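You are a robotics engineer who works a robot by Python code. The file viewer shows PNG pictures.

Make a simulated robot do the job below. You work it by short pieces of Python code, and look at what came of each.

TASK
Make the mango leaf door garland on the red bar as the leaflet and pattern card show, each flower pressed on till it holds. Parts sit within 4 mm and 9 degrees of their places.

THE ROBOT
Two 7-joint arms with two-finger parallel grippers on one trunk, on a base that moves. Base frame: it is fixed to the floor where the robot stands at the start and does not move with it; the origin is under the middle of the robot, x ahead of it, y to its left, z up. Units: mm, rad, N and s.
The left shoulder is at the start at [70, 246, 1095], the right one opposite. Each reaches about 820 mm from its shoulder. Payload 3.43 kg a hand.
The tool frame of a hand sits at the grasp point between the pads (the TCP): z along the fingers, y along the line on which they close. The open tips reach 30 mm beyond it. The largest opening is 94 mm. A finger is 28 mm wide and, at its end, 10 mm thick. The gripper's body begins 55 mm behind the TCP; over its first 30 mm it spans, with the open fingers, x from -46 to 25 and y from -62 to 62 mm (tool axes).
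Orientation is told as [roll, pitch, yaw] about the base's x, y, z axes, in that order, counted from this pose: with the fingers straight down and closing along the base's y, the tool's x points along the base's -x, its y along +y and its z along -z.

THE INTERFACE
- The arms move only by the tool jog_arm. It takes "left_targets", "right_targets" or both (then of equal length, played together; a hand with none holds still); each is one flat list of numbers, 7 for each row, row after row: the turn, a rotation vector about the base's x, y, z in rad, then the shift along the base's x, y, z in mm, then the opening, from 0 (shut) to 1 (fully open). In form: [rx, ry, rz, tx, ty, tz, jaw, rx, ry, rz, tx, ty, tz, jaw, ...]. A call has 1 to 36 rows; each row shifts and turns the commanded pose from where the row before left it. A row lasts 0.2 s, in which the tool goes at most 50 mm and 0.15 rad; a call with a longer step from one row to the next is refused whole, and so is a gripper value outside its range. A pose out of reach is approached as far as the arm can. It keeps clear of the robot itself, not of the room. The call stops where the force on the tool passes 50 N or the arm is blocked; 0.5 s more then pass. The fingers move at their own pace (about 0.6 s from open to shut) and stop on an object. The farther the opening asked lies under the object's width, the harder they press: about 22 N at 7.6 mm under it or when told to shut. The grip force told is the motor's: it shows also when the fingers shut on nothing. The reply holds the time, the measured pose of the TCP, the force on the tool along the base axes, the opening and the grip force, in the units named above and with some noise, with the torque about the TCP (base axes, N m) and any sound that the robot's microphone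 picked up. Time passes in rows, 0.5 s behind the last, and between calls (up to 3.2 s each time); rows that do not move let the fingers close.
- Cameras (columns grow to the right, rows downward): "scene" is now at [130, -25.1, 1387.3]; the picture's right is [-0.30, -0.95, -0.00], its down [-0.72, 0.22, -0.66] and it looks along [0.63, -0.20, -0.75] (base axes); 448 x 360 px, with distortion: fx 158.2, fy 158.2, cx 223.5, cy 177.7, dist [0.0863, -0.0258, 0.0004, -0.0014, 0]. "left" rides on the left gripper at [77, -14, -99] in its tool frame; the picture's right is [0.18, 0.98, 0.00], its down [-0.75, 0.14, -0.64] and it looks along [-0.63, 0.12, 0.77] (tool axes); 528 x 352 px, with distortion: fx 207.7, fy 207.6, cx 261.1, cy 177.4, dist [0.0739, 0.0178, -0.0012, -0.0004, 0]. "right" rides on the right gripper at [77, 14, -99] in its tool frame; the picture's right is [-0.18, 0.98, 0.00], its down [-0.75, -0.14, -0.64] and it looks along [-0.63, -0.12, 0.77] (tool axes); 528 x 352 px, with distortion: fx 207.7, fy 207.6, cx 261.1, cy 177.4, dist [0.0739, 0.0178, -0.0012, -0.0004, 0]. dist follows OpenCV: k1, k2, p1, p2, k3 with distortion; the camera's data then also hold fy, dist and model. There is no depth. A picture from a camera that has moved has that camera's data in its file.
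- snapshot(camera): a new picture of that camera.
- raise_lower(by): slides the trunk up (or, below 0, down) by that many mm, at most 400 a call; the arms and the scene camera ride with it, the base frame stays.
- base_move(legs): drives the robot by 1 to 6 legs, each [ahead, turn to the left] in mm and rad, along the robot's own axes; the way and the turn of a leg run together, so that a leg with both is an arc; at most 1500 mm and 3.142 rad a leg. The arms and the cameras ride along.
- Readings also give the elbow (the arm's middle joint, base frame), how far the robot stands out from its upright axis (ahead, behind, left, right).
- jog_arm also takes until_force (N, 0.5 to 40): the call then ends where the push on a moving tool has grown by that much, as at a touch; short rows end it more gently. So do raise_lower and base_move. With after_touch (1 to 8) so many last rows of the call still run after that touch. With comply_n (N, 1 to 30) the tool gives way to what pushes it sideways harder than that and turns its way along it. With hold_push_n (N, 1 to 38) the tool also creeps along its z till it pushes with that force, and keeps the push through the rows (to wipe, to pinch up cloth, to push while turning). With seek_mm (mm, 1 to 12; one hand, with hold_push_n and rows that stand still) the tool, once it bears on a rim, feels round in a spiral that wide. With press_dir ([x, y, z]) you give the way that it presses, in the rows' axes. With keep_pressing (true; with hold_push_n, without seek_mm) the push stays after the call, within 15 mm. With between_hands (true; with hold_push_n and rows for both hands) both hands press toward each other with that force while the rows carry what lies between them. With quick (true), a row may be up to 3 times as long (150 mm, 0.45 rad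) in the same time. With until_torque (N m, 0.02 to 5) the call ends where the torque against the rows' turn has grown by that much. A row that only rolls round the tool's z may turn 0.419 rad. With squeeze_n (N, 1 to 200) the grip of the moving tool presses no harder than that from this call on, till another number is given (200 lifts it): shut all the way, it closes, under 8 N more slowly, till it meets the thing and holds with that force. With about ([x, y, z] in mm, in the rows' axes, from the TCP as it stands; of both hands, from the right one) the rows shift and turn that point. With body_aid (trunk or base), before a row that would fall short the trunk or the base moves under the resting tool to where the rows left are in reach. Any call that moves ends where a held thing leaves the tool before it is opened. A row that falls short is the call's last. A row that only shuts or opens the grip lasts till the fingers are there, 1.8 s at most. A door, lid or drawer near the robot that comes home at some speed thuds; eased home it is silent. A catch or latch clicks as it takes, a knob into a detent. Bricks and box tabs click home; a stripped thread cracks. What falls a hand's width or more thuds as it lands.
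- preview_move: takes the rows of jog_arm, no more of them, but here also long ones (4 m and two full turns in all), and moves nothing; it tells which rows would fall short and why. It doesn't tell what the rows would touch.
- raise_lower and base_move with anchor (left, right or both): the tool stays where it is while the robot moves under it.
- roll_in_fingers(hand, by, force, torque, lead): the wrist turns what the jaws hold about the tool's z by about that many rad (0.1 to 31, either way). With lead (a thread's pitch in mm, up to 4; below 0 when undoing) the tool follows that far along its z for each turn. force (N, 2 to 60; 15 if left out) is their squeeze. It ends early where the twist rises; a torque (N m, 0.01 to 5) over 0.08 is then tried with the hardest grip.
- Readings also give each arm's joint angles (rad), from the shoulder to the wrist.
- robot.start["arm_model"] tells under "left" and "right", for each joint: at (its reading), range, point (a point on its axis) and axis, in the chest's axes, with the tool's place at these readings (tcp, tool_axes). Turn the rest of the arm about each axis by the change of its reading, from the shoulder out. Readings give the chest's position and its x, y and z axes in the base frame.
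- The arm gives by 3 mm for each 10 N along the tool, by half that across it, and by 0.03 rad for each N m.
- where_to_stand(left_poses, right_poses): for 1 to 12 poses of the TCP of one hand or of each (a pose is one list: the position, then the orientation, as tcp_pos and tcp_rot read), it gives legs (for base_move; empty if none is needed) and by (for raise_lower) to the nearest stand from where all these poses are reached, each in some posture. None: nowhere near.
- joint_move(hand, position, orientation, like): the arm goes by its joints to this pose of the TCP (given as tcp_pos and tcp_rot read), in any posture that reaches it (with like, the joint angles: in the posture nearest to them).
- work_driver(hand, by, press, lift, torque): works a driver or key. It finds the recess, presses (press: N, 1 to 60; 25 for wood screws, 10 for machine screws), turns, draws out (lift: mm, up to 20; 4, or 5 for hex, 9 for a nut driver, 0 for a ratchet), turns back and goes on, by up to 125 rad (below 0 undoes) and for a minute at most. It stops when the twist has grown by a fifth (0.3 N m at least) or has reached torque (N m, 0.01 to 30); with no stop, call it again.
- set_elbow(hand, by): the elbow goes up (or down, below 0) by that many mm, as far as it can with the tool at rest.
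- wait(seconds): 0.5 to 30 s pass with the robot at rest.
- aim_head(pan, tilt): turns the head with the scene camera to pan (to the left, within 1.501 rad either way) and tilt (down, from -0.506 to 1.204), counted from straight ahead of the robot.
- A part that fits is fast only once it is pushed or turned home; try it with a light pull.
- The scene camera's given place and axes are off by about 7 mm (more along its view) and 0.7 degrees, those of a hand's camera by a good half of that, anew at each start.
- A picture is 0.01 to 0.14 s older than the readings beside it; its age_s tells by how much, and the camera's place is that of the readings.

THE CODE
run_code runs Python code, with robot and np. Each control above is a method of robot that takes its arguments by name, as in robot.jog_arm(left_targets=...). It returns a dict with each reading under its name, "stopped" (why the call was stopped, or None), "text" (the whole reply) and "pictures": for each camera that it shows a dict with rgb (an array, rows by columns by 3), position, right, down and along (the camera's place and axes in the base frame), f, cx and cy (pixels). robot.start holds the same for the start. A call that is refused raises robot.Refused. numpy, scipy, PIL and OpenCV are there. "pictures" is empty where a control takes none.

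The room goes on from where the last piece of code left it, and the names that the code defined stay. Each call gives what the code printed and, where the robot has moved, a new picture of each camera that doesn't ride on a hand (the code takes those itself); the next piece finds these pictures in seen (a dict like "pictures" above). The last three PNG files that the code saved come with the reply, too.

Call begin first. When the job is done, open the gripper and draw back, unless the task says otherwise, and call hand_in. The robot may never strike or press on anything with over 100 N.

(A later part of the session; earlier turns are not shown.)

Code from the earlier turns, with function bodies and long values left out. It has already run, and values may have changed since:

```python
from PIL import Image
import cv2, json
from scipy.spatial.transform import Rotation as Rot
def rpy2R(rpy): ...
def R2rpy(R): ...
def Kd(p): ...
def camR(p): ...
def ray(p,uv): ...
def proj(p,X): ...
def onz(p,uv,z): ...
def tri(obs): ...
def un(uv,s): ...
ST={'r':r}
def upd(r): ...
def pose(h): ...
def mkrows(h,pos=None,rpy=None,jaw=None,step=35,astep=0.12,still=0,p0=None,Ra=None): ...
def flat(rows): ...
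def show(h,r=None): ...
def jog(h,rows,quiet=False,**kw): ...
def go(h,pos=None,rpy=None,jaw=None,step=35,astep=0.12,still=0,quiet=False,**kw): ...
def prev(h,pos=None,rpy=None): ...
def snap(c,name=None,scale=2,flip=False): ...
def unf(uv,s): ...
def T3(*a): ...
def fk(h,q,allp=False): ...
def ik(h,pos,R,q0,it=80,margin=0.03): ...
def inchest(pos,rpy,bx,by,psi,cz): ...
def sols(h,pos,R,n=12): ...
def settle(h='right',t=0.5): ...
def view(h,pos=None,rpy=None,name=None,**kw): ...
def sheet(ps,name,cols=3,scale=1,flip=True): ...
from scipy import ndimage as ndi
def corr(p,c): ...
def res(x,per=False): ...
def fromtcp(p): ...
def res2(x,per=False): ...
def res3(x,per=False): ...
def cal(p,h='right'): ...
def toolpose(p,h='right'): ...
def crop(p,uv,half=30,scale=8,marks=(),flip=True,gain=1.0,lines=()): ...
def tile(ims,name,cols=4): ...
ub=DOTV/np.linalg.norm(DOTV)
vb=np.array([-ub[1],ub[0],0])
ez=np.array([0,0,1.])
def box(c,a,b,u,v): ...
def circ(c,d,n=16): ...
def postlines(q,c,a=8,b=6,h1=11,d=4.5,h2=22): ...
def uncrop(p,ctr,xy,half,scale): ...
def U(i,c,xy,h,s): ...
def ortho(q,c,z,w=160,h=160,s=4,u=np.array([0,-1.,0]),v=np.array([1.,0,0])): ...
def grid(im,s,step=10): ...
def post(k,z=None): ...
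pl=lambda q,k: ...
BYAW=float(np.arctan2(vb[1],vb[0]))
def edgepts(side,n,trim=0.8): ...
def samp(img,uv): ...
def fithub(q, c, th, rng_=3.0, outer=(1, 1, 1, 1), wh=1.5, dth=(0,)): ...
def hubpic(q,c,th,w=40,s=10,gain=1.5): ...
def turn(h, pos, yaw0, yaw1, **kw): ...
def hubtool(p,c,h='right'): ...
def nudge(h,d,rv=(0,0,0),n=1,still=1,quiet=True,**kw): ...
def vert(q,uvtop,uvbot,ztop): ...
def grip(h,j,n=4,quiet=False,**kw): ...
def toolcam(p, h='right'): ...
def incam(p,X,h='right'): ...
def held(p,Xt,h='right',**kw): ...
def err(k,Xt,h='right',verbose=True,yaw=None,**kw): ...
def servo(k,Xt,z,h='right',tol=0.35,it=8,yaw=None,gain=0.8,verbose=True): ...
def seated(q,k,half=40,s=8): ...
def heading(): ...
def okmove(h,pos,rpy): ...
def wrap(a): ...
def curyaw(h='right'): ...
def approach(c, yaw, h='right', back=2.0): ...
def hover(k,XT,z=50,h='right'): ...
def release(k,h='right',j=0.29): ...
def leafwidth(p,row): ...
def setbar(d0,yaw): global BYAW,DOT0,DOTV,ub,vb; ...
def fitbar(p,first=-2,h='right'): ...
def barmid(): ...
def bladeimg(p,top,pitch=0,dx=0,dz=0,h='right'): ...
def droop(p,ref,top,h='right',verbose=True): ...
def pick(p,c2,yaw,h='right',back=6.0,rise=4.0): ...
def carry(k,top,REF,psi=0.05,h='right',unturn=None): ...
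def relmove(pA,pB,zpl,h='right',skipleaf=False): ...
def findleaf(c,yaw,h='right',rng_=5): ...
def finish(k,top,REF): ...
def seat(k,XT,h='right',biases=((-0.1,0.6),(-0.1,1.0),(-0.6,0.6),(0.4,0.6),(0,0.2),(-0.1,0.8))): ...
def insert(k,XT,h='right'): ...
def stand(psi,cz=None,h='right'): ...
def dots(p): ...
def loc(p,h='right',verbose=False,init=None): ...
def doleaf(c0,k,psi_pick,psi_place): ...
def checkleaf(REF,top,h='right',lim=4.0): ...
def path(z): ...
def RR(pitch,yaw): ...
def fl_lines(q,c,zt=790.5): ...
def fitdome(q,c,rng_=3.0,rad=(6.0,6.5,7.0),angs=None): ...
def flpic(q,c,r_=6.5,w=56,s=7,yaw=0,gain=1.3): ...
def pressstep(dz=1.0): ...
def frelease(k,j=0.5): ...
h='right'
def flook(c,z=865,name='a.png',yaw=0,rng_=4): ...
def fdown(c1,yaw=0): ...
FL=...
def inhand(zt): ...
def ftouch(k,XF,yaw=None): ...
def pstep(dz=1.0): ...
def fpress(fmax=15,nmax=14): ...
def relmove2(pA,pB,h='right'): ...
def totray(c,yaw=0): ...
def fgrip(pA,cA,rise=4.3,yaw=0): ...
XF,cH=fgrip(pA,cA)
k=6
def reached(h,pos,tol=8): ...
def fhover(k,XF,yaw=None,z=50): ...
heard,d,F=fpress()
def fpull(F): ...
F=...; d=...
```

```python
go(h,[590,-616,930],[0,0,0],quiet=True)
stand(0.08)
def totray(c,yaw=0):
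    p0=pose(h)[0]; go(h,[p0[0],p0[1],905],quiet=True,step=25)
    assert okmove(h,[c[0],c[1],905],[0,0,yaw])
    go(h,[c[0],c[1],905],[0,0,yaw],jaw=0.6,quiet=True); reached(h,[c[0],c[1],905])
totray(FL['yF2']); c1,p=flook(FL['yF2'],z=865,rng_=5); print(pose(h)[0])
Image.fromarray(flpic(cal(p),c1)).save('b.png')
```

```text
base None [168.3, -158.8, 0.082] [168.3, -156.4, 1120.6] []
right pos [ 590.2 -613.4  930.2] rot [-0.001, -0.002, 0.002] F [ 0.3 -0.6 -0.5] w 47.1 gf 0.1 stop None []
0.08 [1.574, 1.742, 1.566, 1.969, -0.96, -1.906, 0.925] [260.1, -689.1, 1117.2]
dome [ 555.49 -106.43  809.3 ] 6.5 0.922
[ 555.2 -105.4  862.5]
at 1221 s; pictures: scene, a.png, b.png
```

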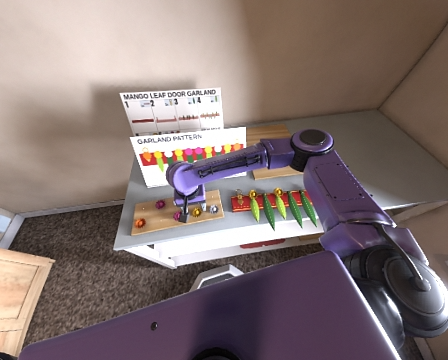

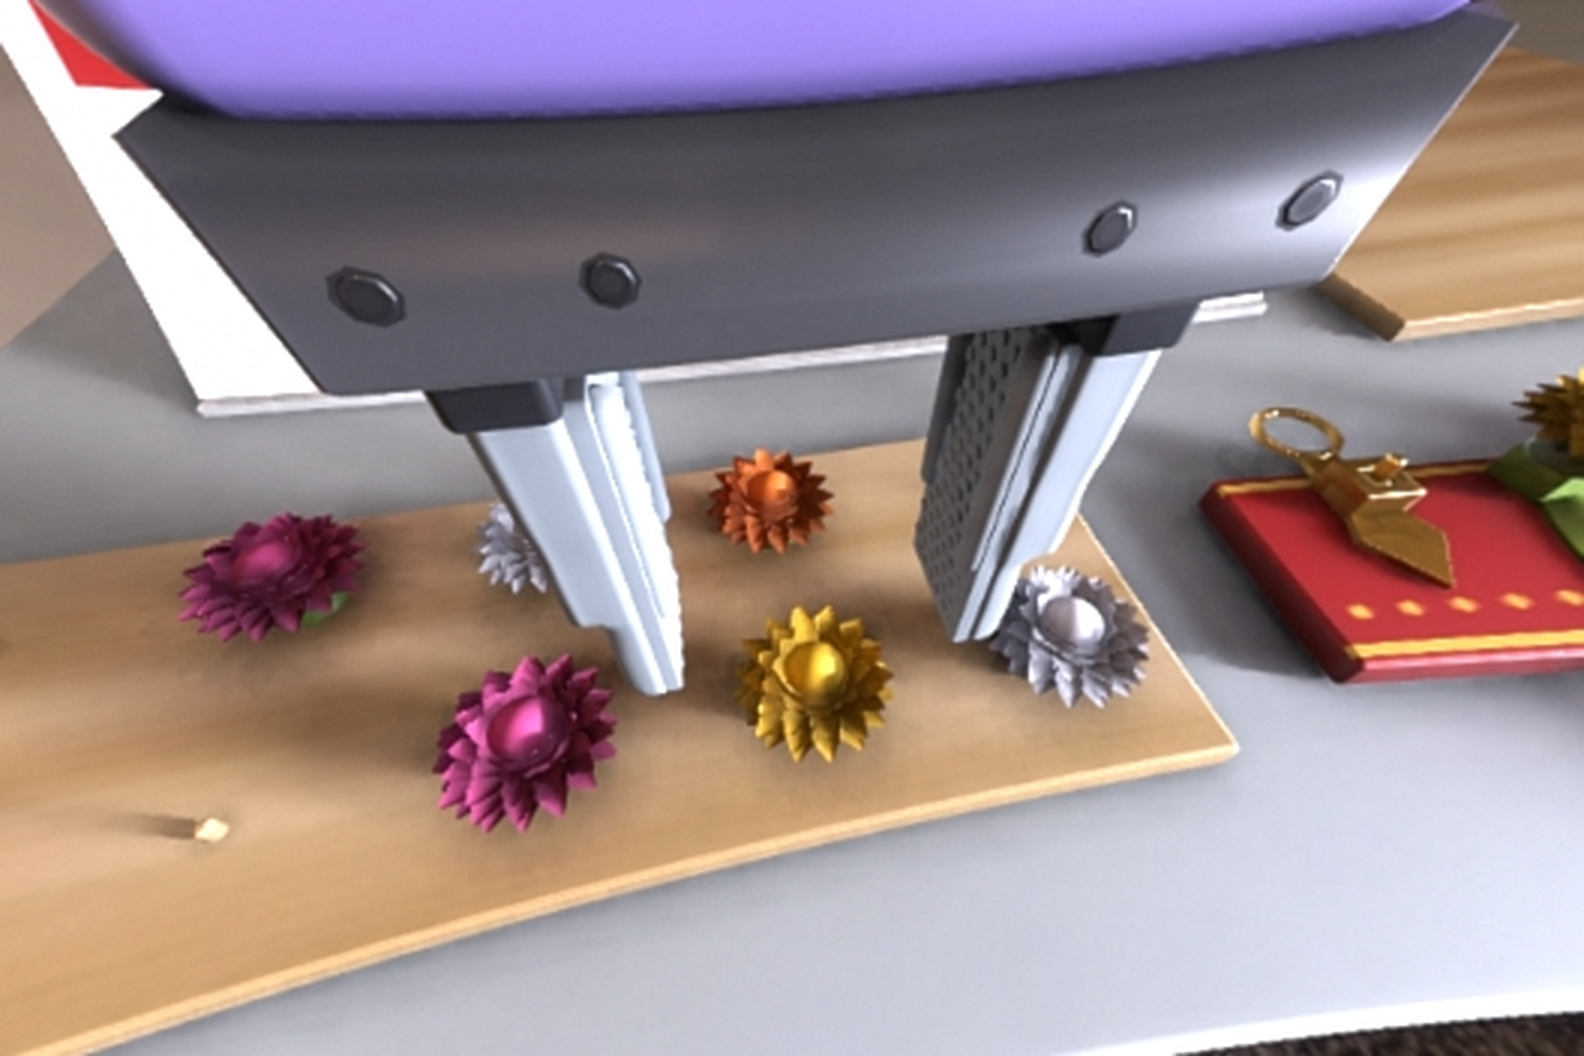

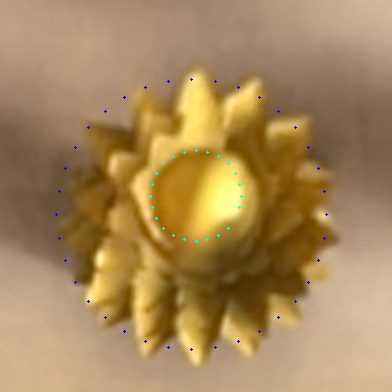

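```python
def fdown(c1,p):
    t=toolpose(p)[0]
    nudge(h,[c1[0]-t[0],c1[1]-t[1],850-t[2]],n=2,still=0)
    r=nudge(h,[0,0,-24],n=4,still=0,until_force=5)
    if not r['stopped']: r=nudge(h,[0,0,-11],n=18,still=0,until_force=3.5)
    settle()
    pA=snap(h); cA,r_,s_=fitdome(toolcam(pA),np.array([1,0.3,-11.8]),rng_=2,rad=(6.5,))
    print('touch',bool(r['stopped']),pose(h)[0],ST['r']['right_force'],'dome in hand',cA,round(s_,2))
    Image.fromarray(flpic(toolcam(pA),cA)).save('c.png')
    return pA,cA
pA,cA=fdown(c1,p)
tz=pose(h)[0][2]
if abs(tz-820.3)<2 and np.hypot(cA[0]-1,cA[1]-0.3)<2.3:
    XF,cH=fgrip(pA,cA); print(XF)
else: p=snap(h,'a.png',2,True)
```

```text
right pos [ 554.1 -104.7  819.9] rot [0.001, 0.0, 0.0] F [ 0.9 -0.1  0. ] w 56.4 gf 0.0 stop stopped in row 11 (right hand): the force on the tool changed by as much as was asked; the commanded pose now lies on the row's line, as far along as the tool got []
touch True [ 554.2 -104.7  819.9] [-0.7, 0.5, 0.8] dome in hand [  0.99  -2.05 -11.8 ] 0.83
at 1226 s; pictures: scene, c.png, a.png
```

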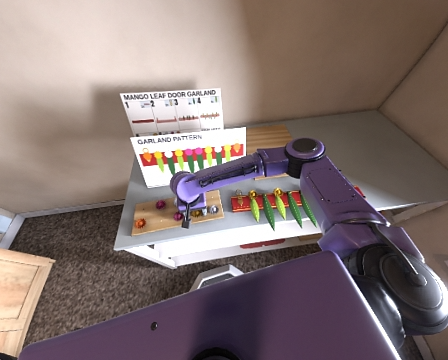

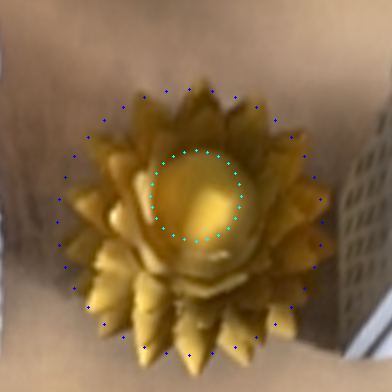

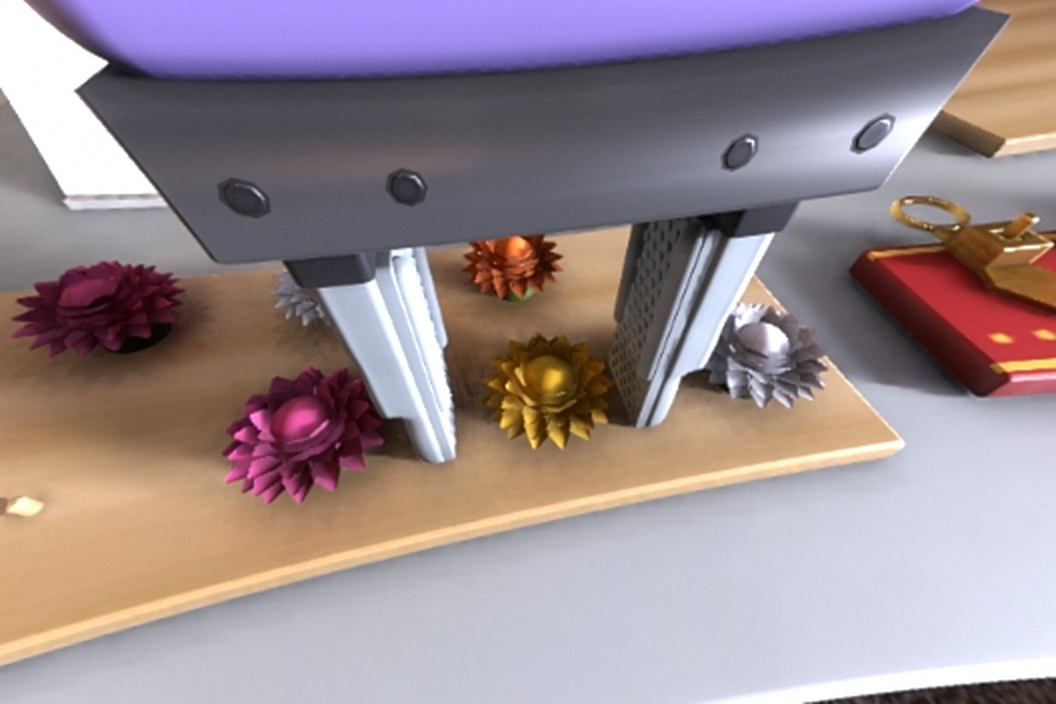

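```python
cA=cA+[0,-0.4,0]
XF,cH=fgrip(pA,cA); print(XF)
```

```text
rise [ 0.1  -3.65  3.78 -1.62 -1.85 -0.51] 104 120 by readings 3.3934711941129763
right pos [ 555.1 -108.2  823.6] rot [-0.001, 0.0, 0.0] F [ 0.  -0.2  0.2] w 40.4 gf 21.0 stop None []
rise after grip [ 0.38 -3.07  4.14 -1.72  0.05 -0.07] 104 120
right pos [ 552.9 -106.3  853.3] rot [-0.001, 0.0, 0.0] F [-0.3 -0.4  0.4] w 40.4 gf 20.4 stop None []
in hand [  0.74   0.49 -15.94] 0.79 expected x 0.6158512976463553
[ -0.36  -0.7  -34.44]
at 1233 s; pictures: scene, a.png, b.png
```

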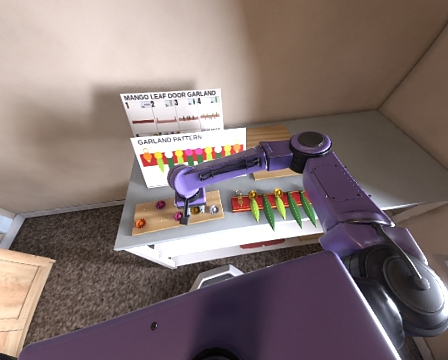

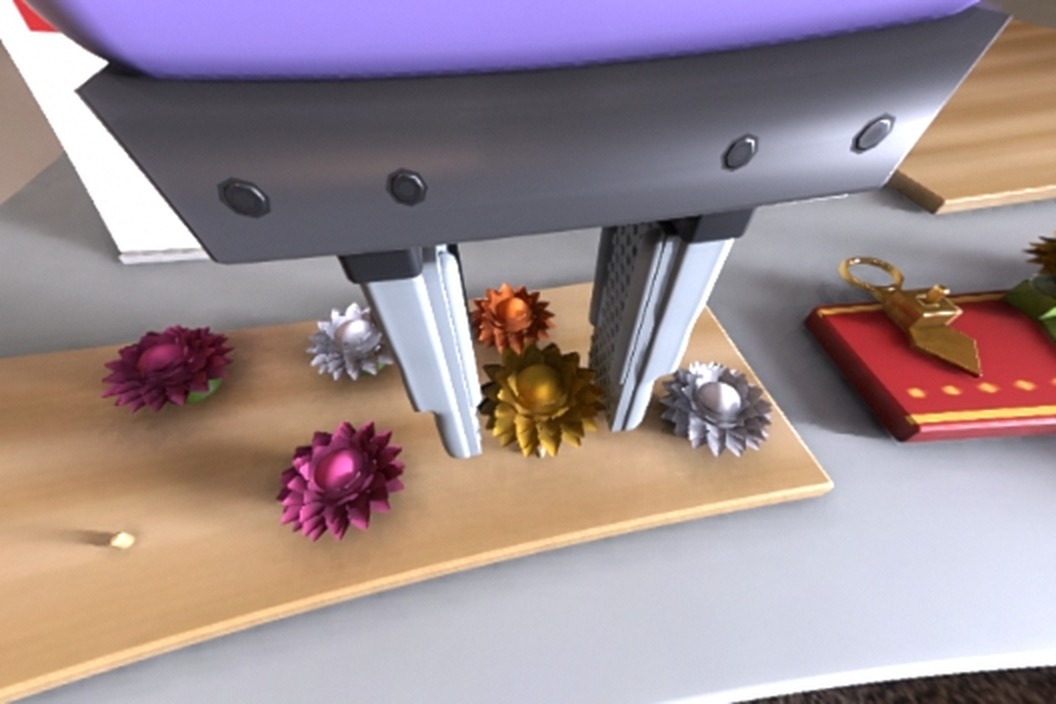

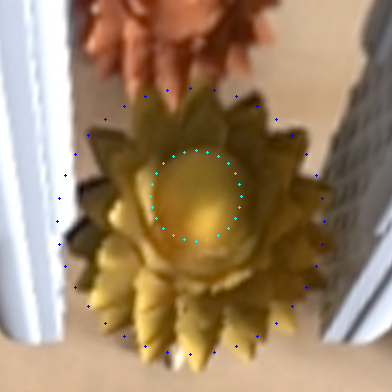

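```python
FL.pop('yF2'); k=8
fhover(k,XF); d,a,q=ftouch(k,XF); p=snap(h,'a.png',2,True); print(ST['r']['right_joint angles'],ST['r']['right_elbow'])
```

```text
right pos [ 564.4 -722.4  877.4] rot [-0.006, 0.002, -0.063] F [ 0.1 -0.3 -0.7] w 40.4 gf 21.1 stop None []
[1.634, 1.841, 1.372, 1.735, -1.086, -1.73, 0.574]
  off u,v,z [-1.8   1.07 50.05] ang(mrad) [-5.  0.  4.] n 7 fit [ 1.6 -0.1  1.   2.7] F [0.1, -0.3, -0.7]
  off u,v,z [ 0.65  0.97 24.98] ang(mrad) [-4.  3.  5.] n 7 fit [ 1.4  0.9  0.6 -0.5] F [-0.3, 0.3, -1.0]
  off u,v,z [ 0.07  0.94 24.87] ang(mrad) [-4.  0.  4.] n 7 fit [ 0.4  0.4 -0.2  2.6] F [0.6, 0.2, 0.3]
  off u,v,z [-0.29  0.17 23.6 ] ang(mrad) [-4.  1.  5.] n 7 fit [1.3 0.7 0.3 2.5] F [-0.5, 0.0, 0.4]
stopped None
  off u,v,z [ 0.26  0.38 12.41] ang(mrad) [-5.  2.  4.] n 7 fit [ 0.7  0.1 -0.7  2.7] F [0.3, -0.5, -0.3]
[1.614, 1.817, 1.281, 1.703, -1.152, -1.585, 0.51] [239.2, -686.8, 1112.8]
at 1247 s; pictures: scene, a.png
```

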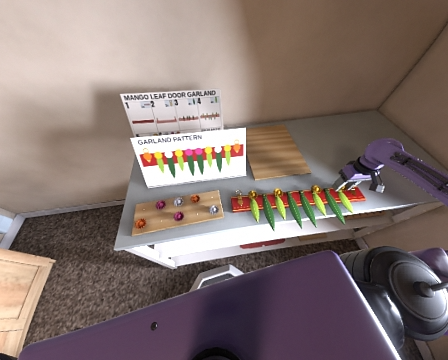

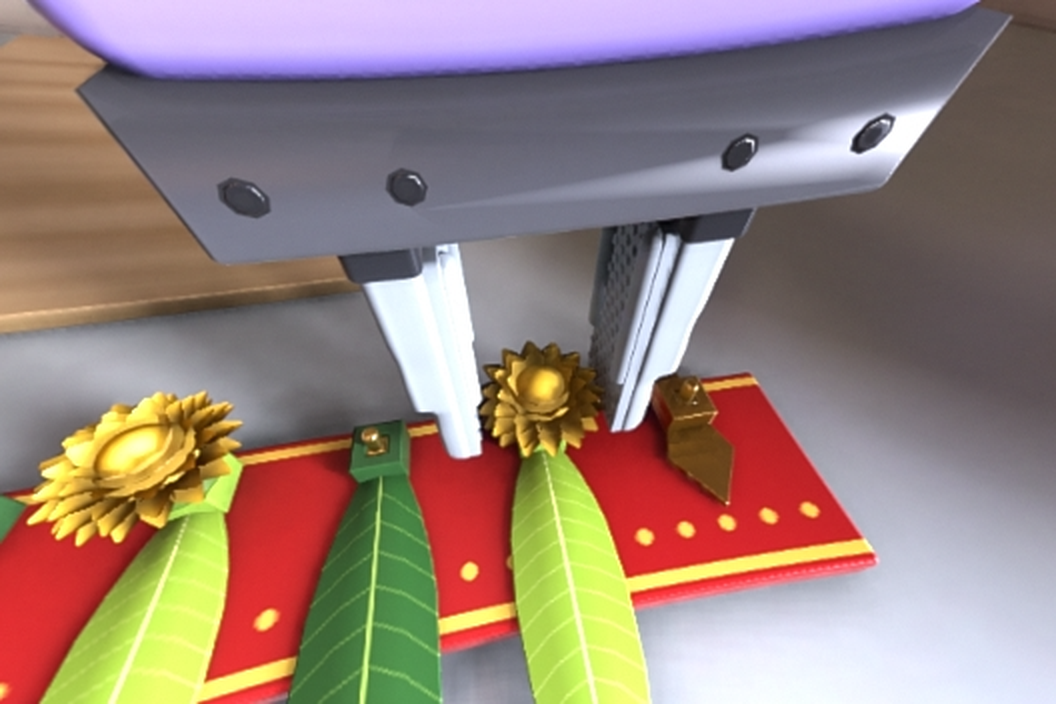

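```python
heard,d,F=fpress()
if heard:
    d,F=fpull(F); Image.fromarray(frelease(k,0.5)).save('c.png')
```

```text
u,v,z [ 0.29  0.39 11.3 ] F [-0.1, 0.22, -0.32] w 40.4 [] None
  u,v,z [-0.04  0.19 11.58] F [1.24, 0.33, 2.66] w 40.4 ['heard: snap'] None
  u,v,z [-0.03  0.19 11.58] F [0.24, 2.11, 4.09] w 40.4 [] None
  u,v,z [-0.04  0.21 11.57] F [1.58, 1.0, 8.39] w 40.4 [] None
  u,v,z [-0.04  0.21 11.56] F [-0.24, 1.48, 8.33] w 40.4 [] None
  u,v,z [-0.06  0.2  11.55] F [-2.04, -0.43, 10.7] w 40.4 [] None
  u,v,z [-0.06  0.2  11.54] F [-3.21, -1.04, 13.11] w 40.4 [] None
  u,v,z [-0.06  0.22 11.54] F [-0.72, 0.01, 15.11] w 40.4 [] None
snap heard True
  u,v,z [-0.07  0.21 11.55] F [1.63, -0.8, 6.58] w 40.4 [] None
  u,v,z [-0.06  0.19 11.56] F [2.82, -0.04, 0.27] w 40.4 [] None
  u,v,z [-0.04  0.15 11.62] F [-0.13, 1.67, -2.69] w 40.4 [] None
pull -2.69 rise 0.07469700138676671
  u,v,z [-0.05  0.15 11.61] F [-0.99, 1.04, -0.57] w 40.4 [] None
loc [-0.41  0.41  0.57  1.04 -0.03  2.58] 8 8 0.1
dome off -1.0590444386335294 1.596029520603383
at 1266 s; pictures: scene, b.png, c.png
```

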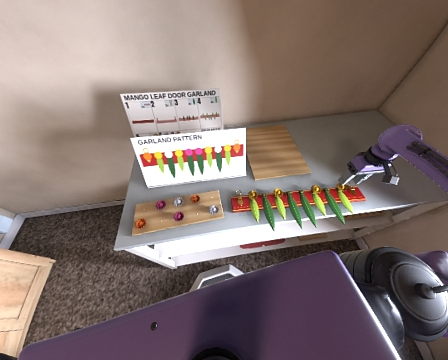

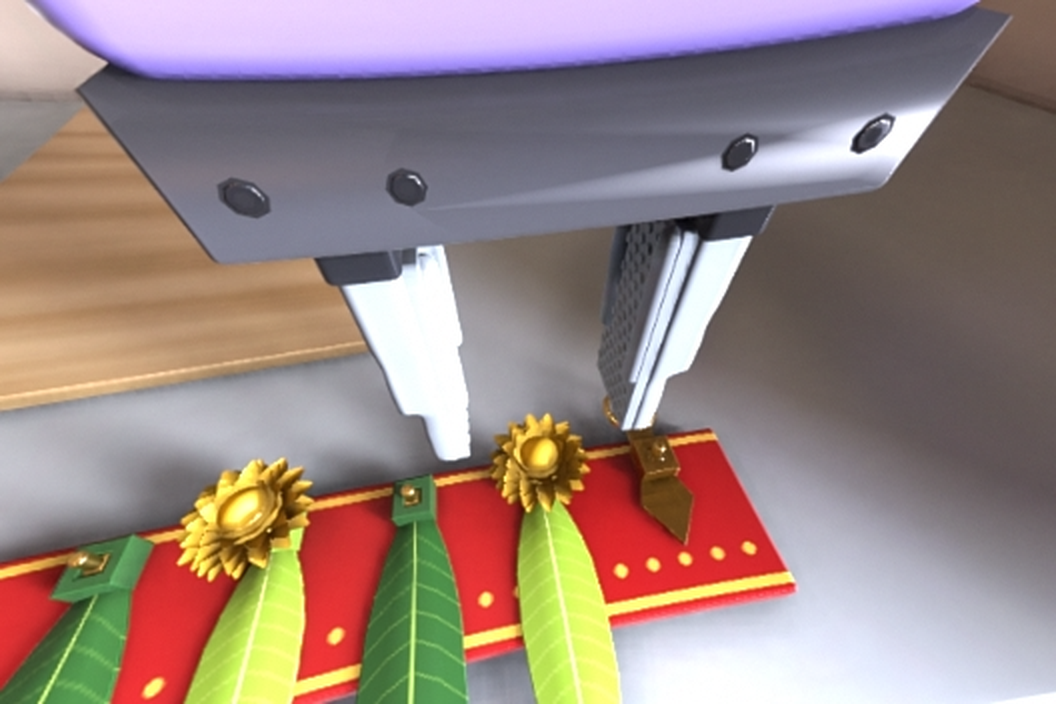

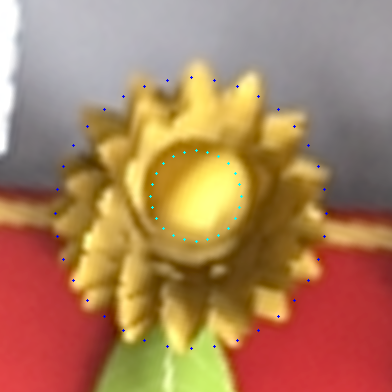

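```python
DY=0.92
def calib(k,yaw,name):
    XFc=np.array([0,-0.7,-34.5])
    grip(h,0.56,1,quiet=True); fhover(k,XFc,yaw=yaw,z=55)
    d,a,q=servo(k,XFc,38,tol=0.8,gain=0.6,yaw=yaw,verbose=False)
    r=nudge(h,[0,0,-(d[2]-14)],n=8,still=0,until_force=3); settle()
    for i in range(3):
        d,a,q=err(k,XFc,yaw=yaw); p=snap(h,name,2,True)
        zt=-34.5+18.5-(d[2]-11.55)
        c,r_,s_=fitdome(toolcam(p),np.array([1,0.4,zt]),rng_=2,rad=(6.5,))
        Xs=np.array([c[0]-1.1,c[1]-0.45-0.7,zt-18.5]); d2,_,_=err(k,Xs,yaw=yaw,verbose=False)
        print('dome',c,round(s_,2),'bias u,v,z',np.array([d2@ub,d2@vb,d2[2]]))
        nudge(h,[0,0,3],n=1,still=2)
    im=flpic(toolcam(p),c); nudge(h,[0,0,40],n=4); return im
i1=calib(6,BYAW,'a.png'); i2=calib(6,BYAW+DY,'b.png'); Image.fromarray(np.hstack([i1,i2])).save('c.png')
```

```text
right pos [ 572.4 -615.   883.5] rot [-0.005, 0.001, -0.062] F [-0.3 -1.2  0.2] w 52.4 gf 0.0 stop None []
[1.611, 1.796, 1.393, 2.016, -1.103, -1.747, 0.909]
  off u,v,z [ 0.51 -0.13 15.04] ang(mrad) [-2.  1.  4.] n 6 fit [ 0.9 -0.5 -0.1  0.6] F [0.2, 0.7, -0.6]
dome [  1.5    0.9  -19.49] 0.85 bias u,v,z [ 0.06  0.27 11.55]
  off u,v,z [-0.43 -0.85 17.7 ] ang(mrad) [-2.  2.  5.] n 6 fit [1.  0.3 0.8 2.4] F [-0.8, 0.5, -0.2]
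dome [  2.07   0.08 -22.15] 0.85 bias u,v,z [-0.04  0.11 11.55]
  off u,v,z [-0.34 -1.79 20.97] ang(mrad) [-1. -1.  4.] n 8 fit [ 1.1  0.9 -0.3  1.5] F [0.8, -0.4, -0.3]
dome [  2.86   0.32 -25.42] 0.85 bias u,v,z [-0.21 -0.02 11.55]
right pos [ 568.6 -616.   883.9] rot [0.003, 0.0, 0.858] F [ 0.  -0.4 -0.4] w 52.4 gf 0.1 stop None []
[1.693, 1.812, 1.325, 2.023, -1.1, -1.772, -0.007]
  off u,v,z [ 0.43 -0.07 13.25] ang(mrad) [ 6. -3.  5.] n 6 fit [ 0.8 -0.2  0.6  2.5] F [-0.3, -0.5, -0.6]
dome [  2.51  -0.62 -17.7 ] 0.99 bias u,v,z [-0.06  1.63 11.52]
  off u,v,z [-0.42  1.18 16.64] ang(mrad) [ 5. -3.  5.] n 8 fit [-0.4 -0.1 -0.   1.7] F [0.2, 0.2, -0.3]
dome [  1.29   0.04 -21.09] 1.0 bias u,v,z [-0.35  1.6  11.56]
  off u,v,z [ 0.78  0.1  20.06] ang(mrad) [ 5. -3.  5.] n 8 fit [ 0.2 -0.6  0.3  2.9] F [-0.1, -0.5, -0.4]
dome [  2.9   -0.15 -24.51] 1.01 bias u,v,z [-0.33  1.63 11.53]
at 1288 s; pictures: scene, a.png, b.png, c.png
```

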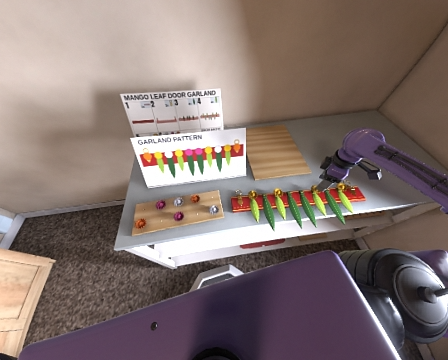

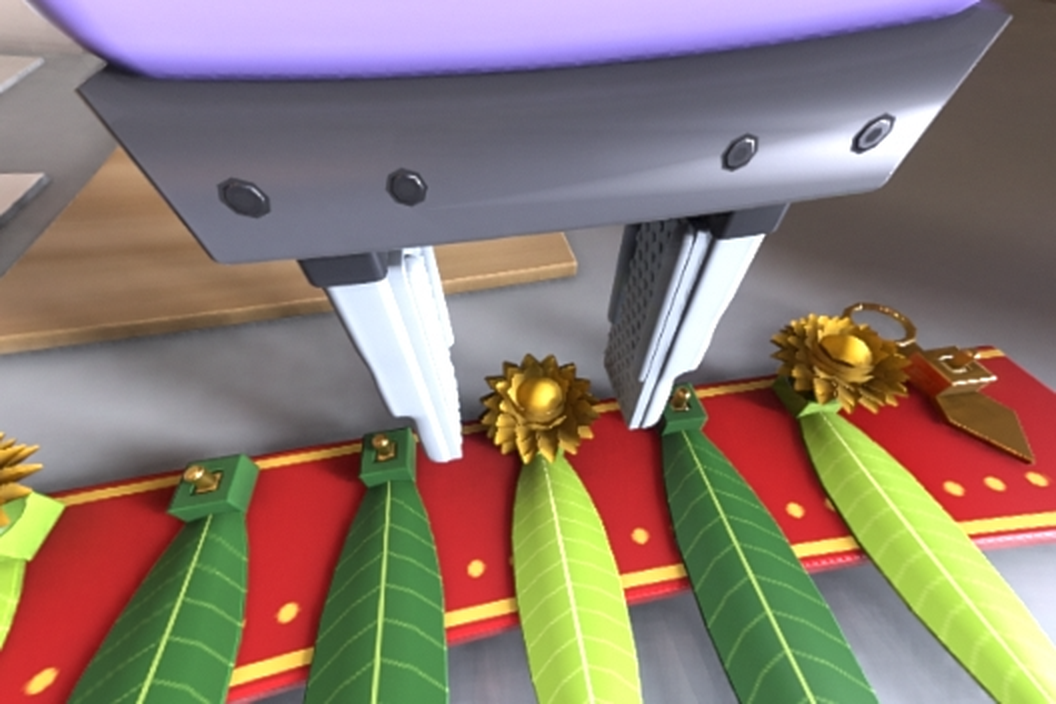

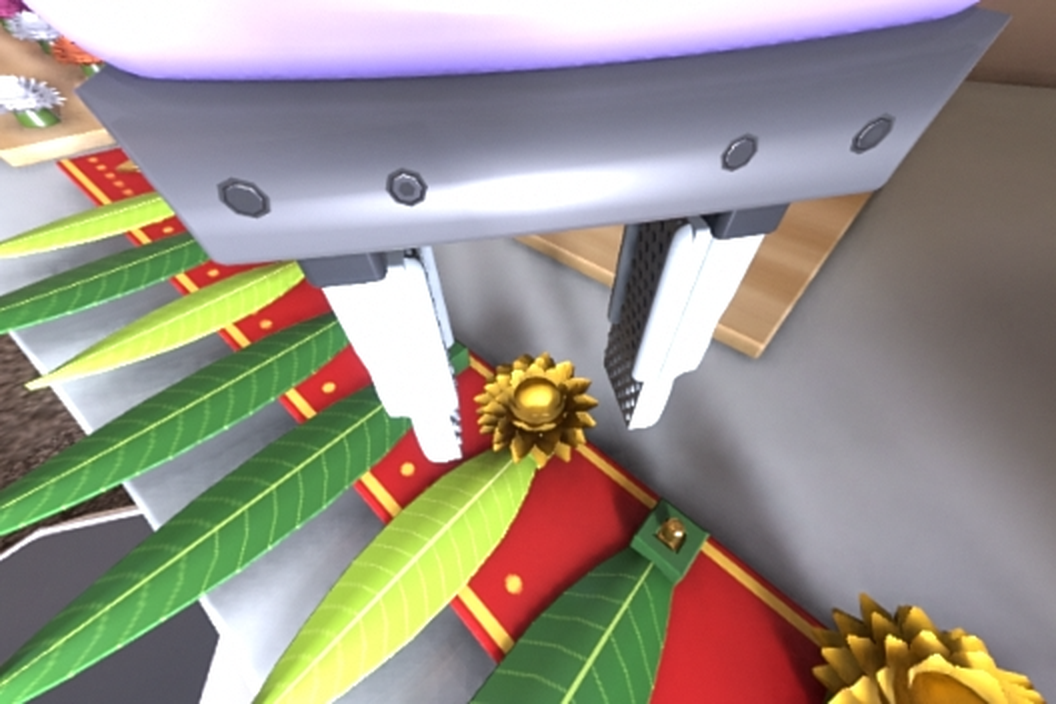

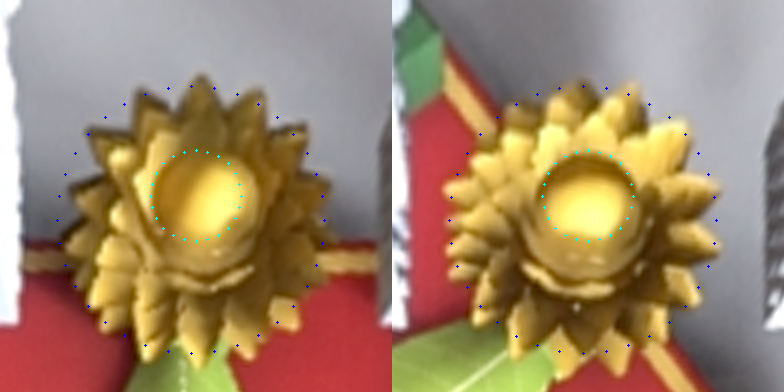

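```python
def silfit(q,c,s=7,w=64,iters=2):
    c=np.array(c,float); v=np.array([1.,0,0]); u=np.array([0,-1.,0])
    for it in range(iters):
        im=ortho(q,c,c[2],w,w,s,u,v); im=(255*(im/255.)**(1/1.3)).astype(np.uint8); m0=w*s/2-0.5
        o=onz(q,proj(q,(c-ez*5.5)[None]),c[2])[0]-c; cx=m0+o@u*s; cy=m0-o@v*s
        yy,xx=np.mgrid[0:im.shape[0],0:im.shape[1]]; r=np.hypot((xx-cx)/19.3,(yy-cy)/21.0)/s
        m=np.full(r.shape,cv2.GC_BGD,np.uint8); m[r<1.15]=cv2.GC_PR_BGD; m[r<0.9]=cv2.GC_PR_FGD; m[r<0.72]=cv2.GC_FGD
        cv2.setRNGSeed(1); cv2.grabCut(np.ascontiguousarray(im),m,None,np.zeros((1,65)),np.zeros((1,65)),4,cv2.GC_INIT_WITH_MASK)
        fg=(m==cv2.GC_FGD)|(m==cv2.GC_PR_FGD); lab,n=ndi.label(fg); fg=lab==lab[int(cy),int(cx)]
        P=np.c_[-(yy[fg]-cy)/s,-(xx[fg]-cx)/s]
        A=np.radians(np.arange(-55,56,5)); N=np.c_[np.cos(A),np.sin(A)]
        S=P@N.T; mid=(S.max(0)+S.min(0))/2; wid=S.max(0)-S.min(0)
        dl=np.linalg.lstsq(N,mid,rcond=None)[0]
        c=c+np.r_[dl,0]*1.05
    cs,_=cv2.findContours(fg.astype(np.uint8),cv2.RETR_EXTERNAL,cv2.CHAIN_APPROX_NONE); out=im.copy(); cv2.drawContours(out,cs,-1,(0,255,0),1)
    return c,wid[[0,5,11,17,22]].round(1),out
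cs_,wd,o1=silfit(toolcam(pH),cH); print('yellow in hand: dome',cH,'outline',cs_,wd)
totray(FL['wF'],yaw=0); c1,p=flook(FL['wF'],z=865,rng_=4); print(pose(h)[0])
p=view(h,[c1[0],c1[1],865],[0,0,DY],'a.png',jaw=0.56); c2,r_,s_=fitdome(cal(p),c1,rng_=2.5,rad=(6.5,)); print(c2,s_)
cT=Rot.from_euler('z',-DY).apply(c2-toolpose(p)[0]); cs2,wd,o2=silfit(toolcam(p),cT); print(cT,cs2,wd)
Image.fromarray(np.hstack([o1,o2])).save('b.png')
```

```text
yellow in hand: dome [  0.74   0.49 -15.94] outline [  0.19  -0.52 -15.94] [40.2 41.5 40.9 41.7 40.5]
dome [ 555.75 -178.6   809.3 ] 6.5 0.762
[ 555.8 -176.   861.9]
[ 555.15 -175.46  809.3 ] 0.8236707448959351
[  2.18   2.79 -57.27] [  0.89   1.99 -57.27] [40.  40.  41.3 40.1 39. ]
at 1296 s; pictures: scene, a.png, b.png
```

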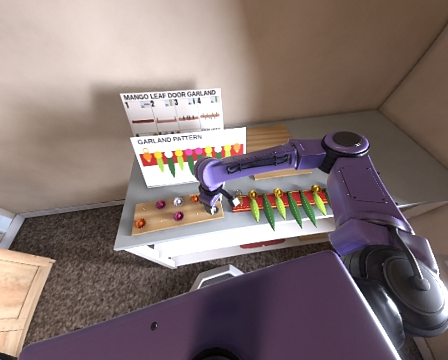

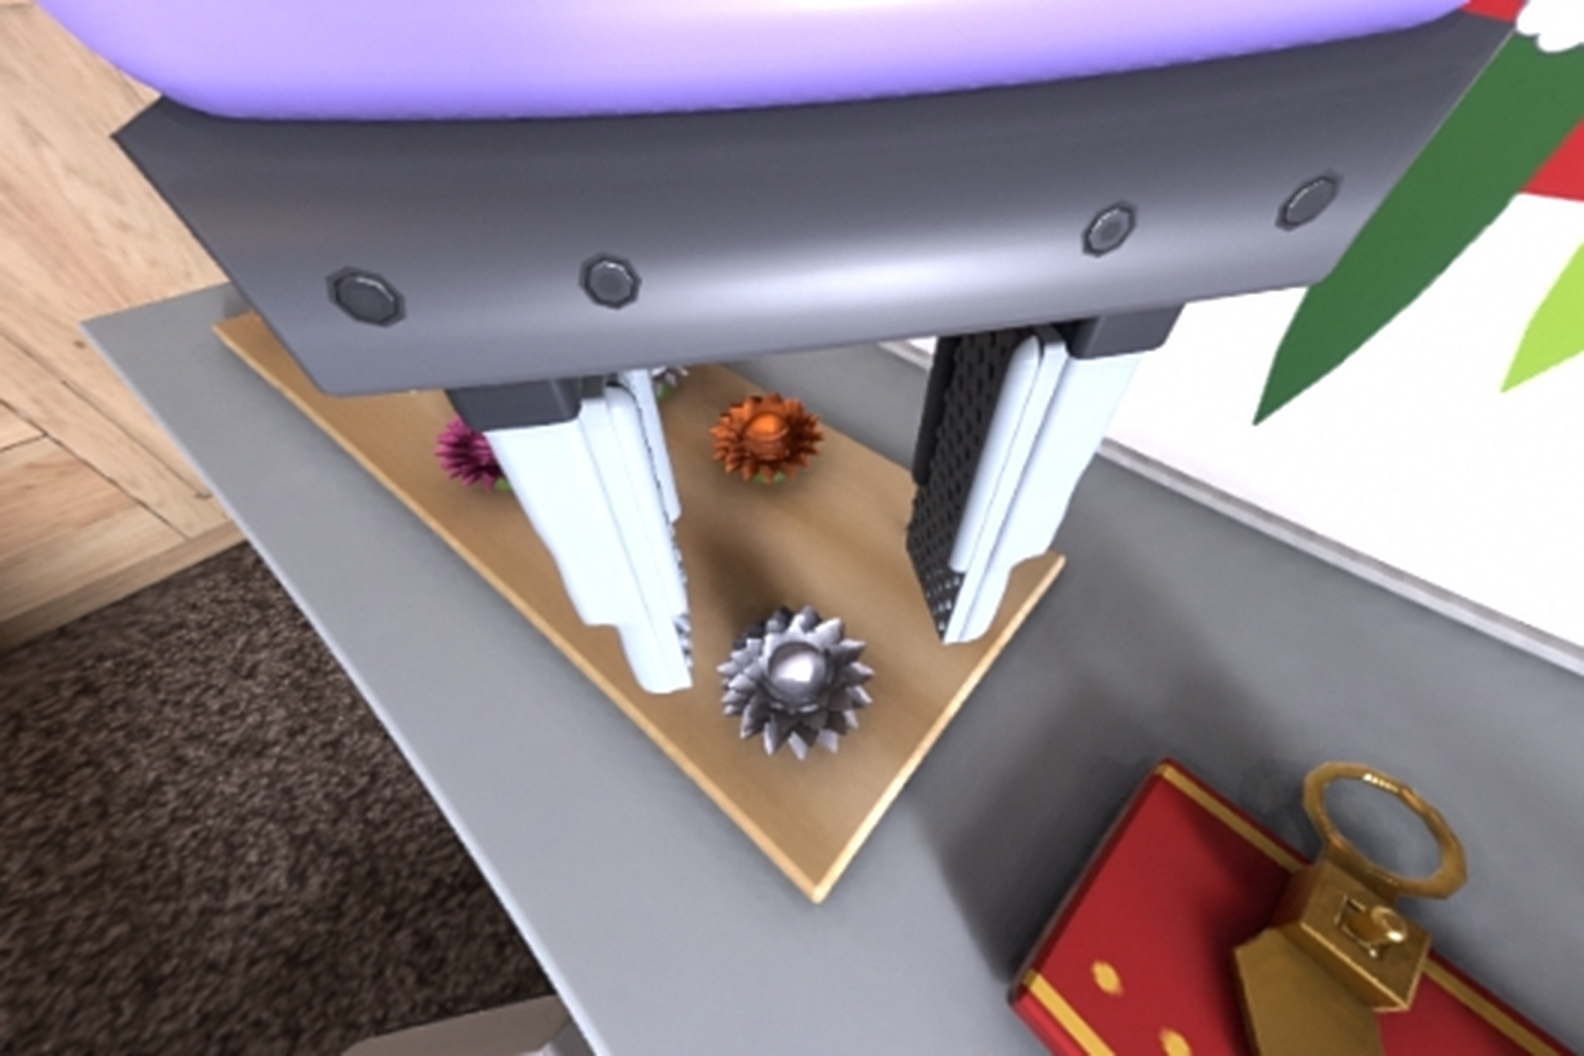

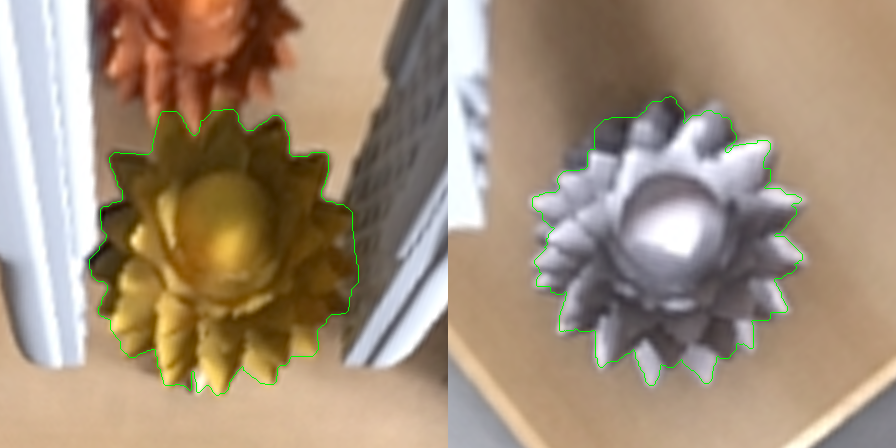

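```python
def fdown2(cT,p,yaw):
    dxy=Rot.from_euler('z',yaw).apply([cT[0]-0.5,cT[1]+0.5,0]); t=toolpose(p)[0]
    nudge(h,[dxy[0],dxy[1],850-t[2]],n=2,still=0)
    r=nudge(h,[0,0,-23],n=4,still=0,until_force=5)
    if not r['stopped']: r=nudge(h,[0,0,-12],n=20,still=0,until_force=3.5)
    settle()
    pA=snap(h,'a.png',2,True); cA,wd,o=silfit(toolcam(pA),[0.5,-0.5,-11.8],iters=3)
    print('touch',bool(r['stopped']),pose(h)[0],ST['r']['right_force'],'outline in hand',cA,wd)
    Image.fromarray(o).save('c.png')
    return pA,cA
pA,cA=fdown2(cs2,p,DY)
```

```text
right pos [ 554.6 -178.2  820.5] rot [0.002, 0.001, 0.916] F [0.3 0.  0.3] w 52.4 gf 0.1 stop stopped in row 18 (right hand): the force on the tool changed by as much as was asked; the commanded pose now lies on the row's line, as far along as the tool got []
touch True [ 554.  -178.4  819.3] [0.0, -0.2, 0.4] outline in hand [  2.83  -1.21 -11.8 ] [41.2 42.6 41.9 39.6 38.8]
at 1303 s; pictures: scene, a.png, c.png
```

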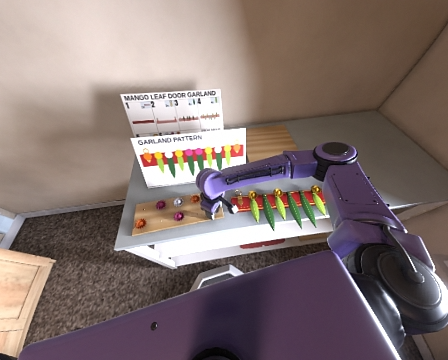

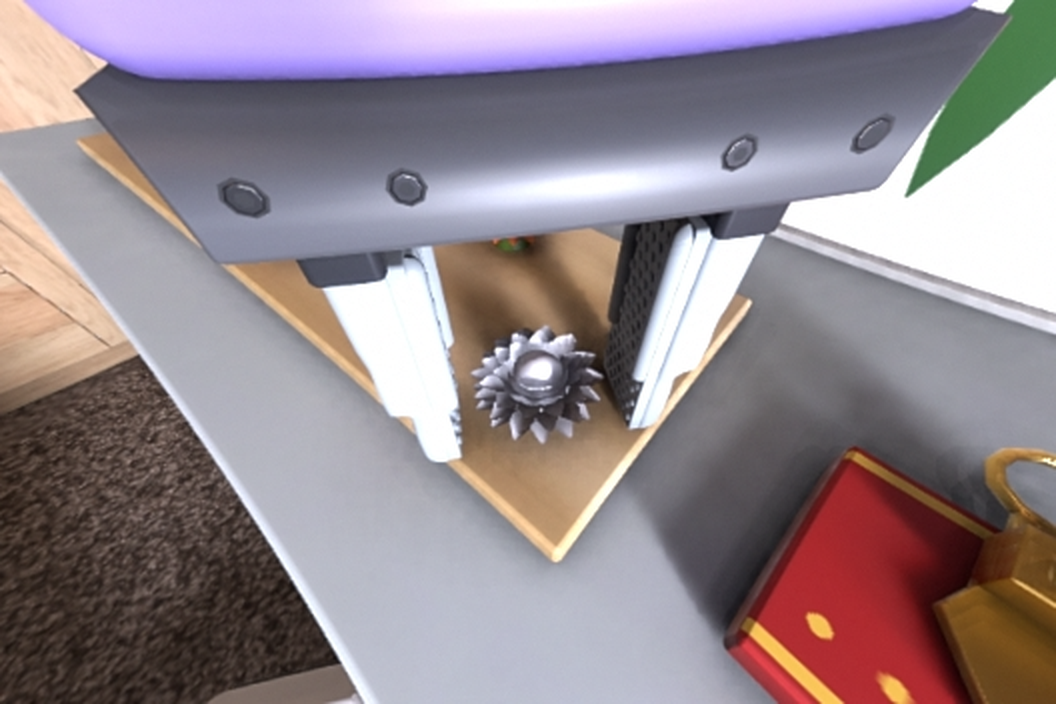

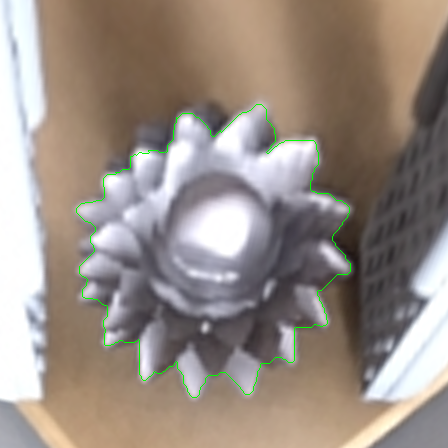

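```python
def fgrip2(pA,cA,yaw,rise=4.3):
    z0=toolpose(pA)[0][2]
    dxy=Rot.from_euler('z',yaw).apply([cA[0]-0.7,cA[1]+0.5,0])
    nudge(h,[dxy[0],dxy[1],rise],n=2,still=2); settle()
    pB=snap(h); x,n1,n2=relmove2(pA,pB); print('rise',x,n1,n2,'by readings',toolpose(pB)[0][2]-z0)
    grip(h,0.5,2,quiet=True); grip(h,0.44,3,quiet=True); r=grip(h,0.0,4)
    pC=snap(h); x2,n1,n2=relmove2(pA,pC); print('rise after grip',x2,n1,n2,'by readings',toolpose(pC)[0][2]-z0)
    r=nudge(h,[0,0,12],n=4,still=0,until_force=8); r=nudge(h,[0,0,18],n=3,still=2); settle(); show(h)
    zt=-11.8-x2[2]
    p=snap(h,'a.png',2,True); c,wd,o=silfit(toolcam(p),[cA[0]-x2[0],-0.5,zt]); print('in hand',c,wd,'expected x',cA[0]-x2[0])
    cd,r_,s_=fitdome(toolcam(p),c+[0.5,0.8,0],rng_=1.5,rad=(6.5,)); print('dome',cd)
    Image.fromarray(o).save('b.png')
    globals().update(pB=pB,pC=pC,pH=p)
    return np.array([c[0]-0.9,-0.7,zt-18.5]),c
cA=cA+[0.1,0.7,0]
XF,cH=fgrip2(pA,cA,DY); print(XF)
```

```text
rise [ 2.42  0.62  3.04  1.88 -0.75 -0.15] 44 59 by readings 2.32366384226475
right pos [ 554.4 -176.4  822.4] rot [0.004, 0.001, 0.916] F [ 0.   0.1 -0.4] w 39.7 gf 22.1 stop None []
rise after grip [ 2.38  1.46  3.44  0.72 -0.37  0.49] 45 59 by readings 3.981291220512958
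right pos [ 554.8 -176.8  854.2] rot [0.004, 0.001, 0.916] F [0.1 0.1 1. ] w 39.7 gf 21.9 stop None []
in hand [  1.28  -0.23 -15.24] [40.4 41.1 41.  39.1 38.2] expected x 0.5481713628121012
dome [  2.23  -0.19 -15.24]
[  0.38  -0.7  -33.74]
at 1310 s; pictures: scene, a.png, b.png
```

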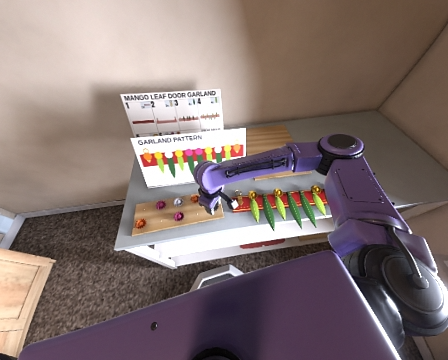

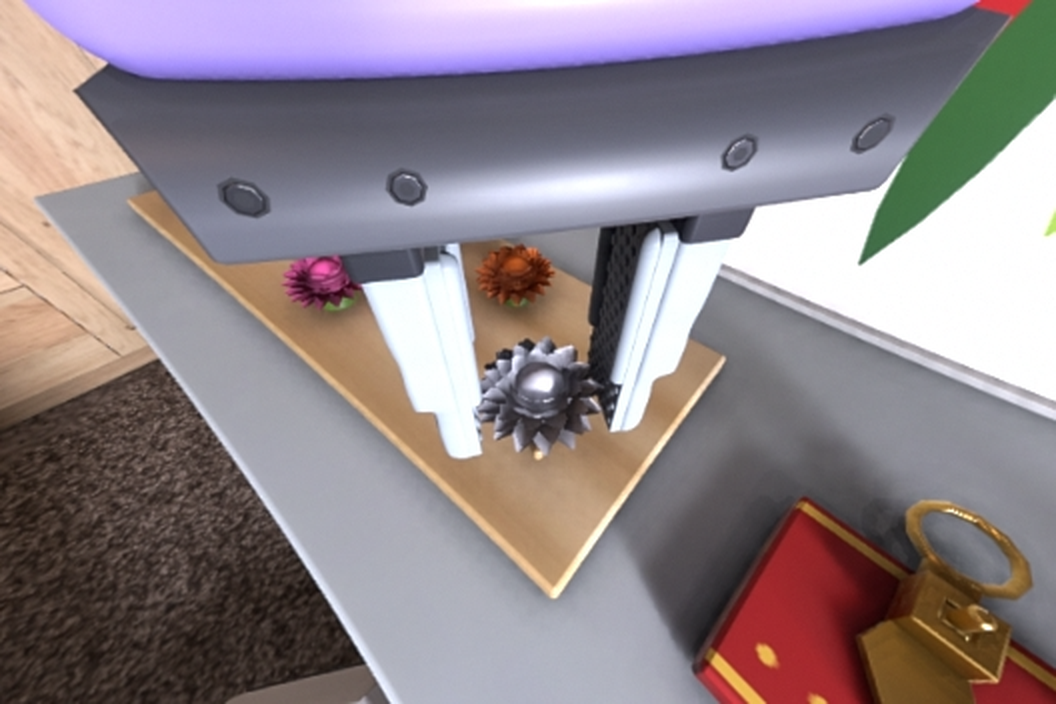

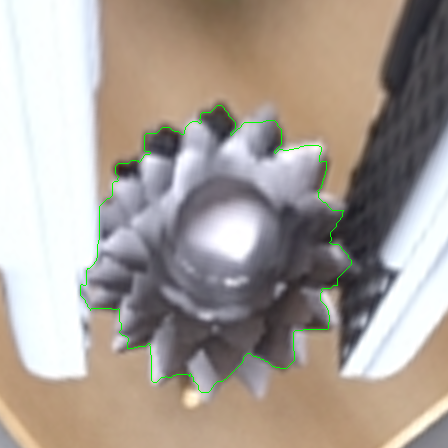

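```python
FL.pop('wF'); k=2; XF[0]=0.2; FYAW=BYAW+DY
fhover(k,XF,yaw=FYAW,z=55); d,a,q=servo(k,XF,38,tol=0.8,gain=0.6,yaw=FYAW); p=snap(h,'a.png',2,True)
```

```text
right pos [ 583.7 -399.1  884. ] rot [0.002, -0.002, 0.857] F [0.4 0.2 1. ] w 39.6 gf 21.9 stop None []
[1.503, 1.332, 1.464, 2.232, -1.155, -1.737, 0.67]
  off u,v,z [-1.21  0.02 56.43] ang(mrad) [ 2. -1.  4.] n 7 fit [ 0.3 -0.1  1.3  2.3] F [0.4, 0.2, 1.0]
  off u,v,z [ 0.1   1.45 37.36] ang(mrad) [ 2. -3.  4.] n 7 fit [ 0.3 -1.1  0.3  1.9] F [0.2, -1.1, 0.5]
  off u,v,z [ 0.1   1.61 37.24] ang(mrad) [ 3. -2.  4.] n 7 fit [ 0.3 -1.1  0.2  1.8] F [-0.4, 0.6, -0.8]
  off u,v,z [-1.03  0.9  39.  ] ang(mrad) [ 2. -3.  4.] n 7 fit [ 0.3 -0.6  0.6  2.4] F [0.7, 0.5, 0.0]
  off u,v,z [-0.42 -0.26 38.03] ang(mrad) [ 2. -2.  5.] n 7 fit [ 1.1 -0.4  0.8  2.3] F [0.1, 0.9, 1.1]
at 1318 s; pictures: scene, a.png
```

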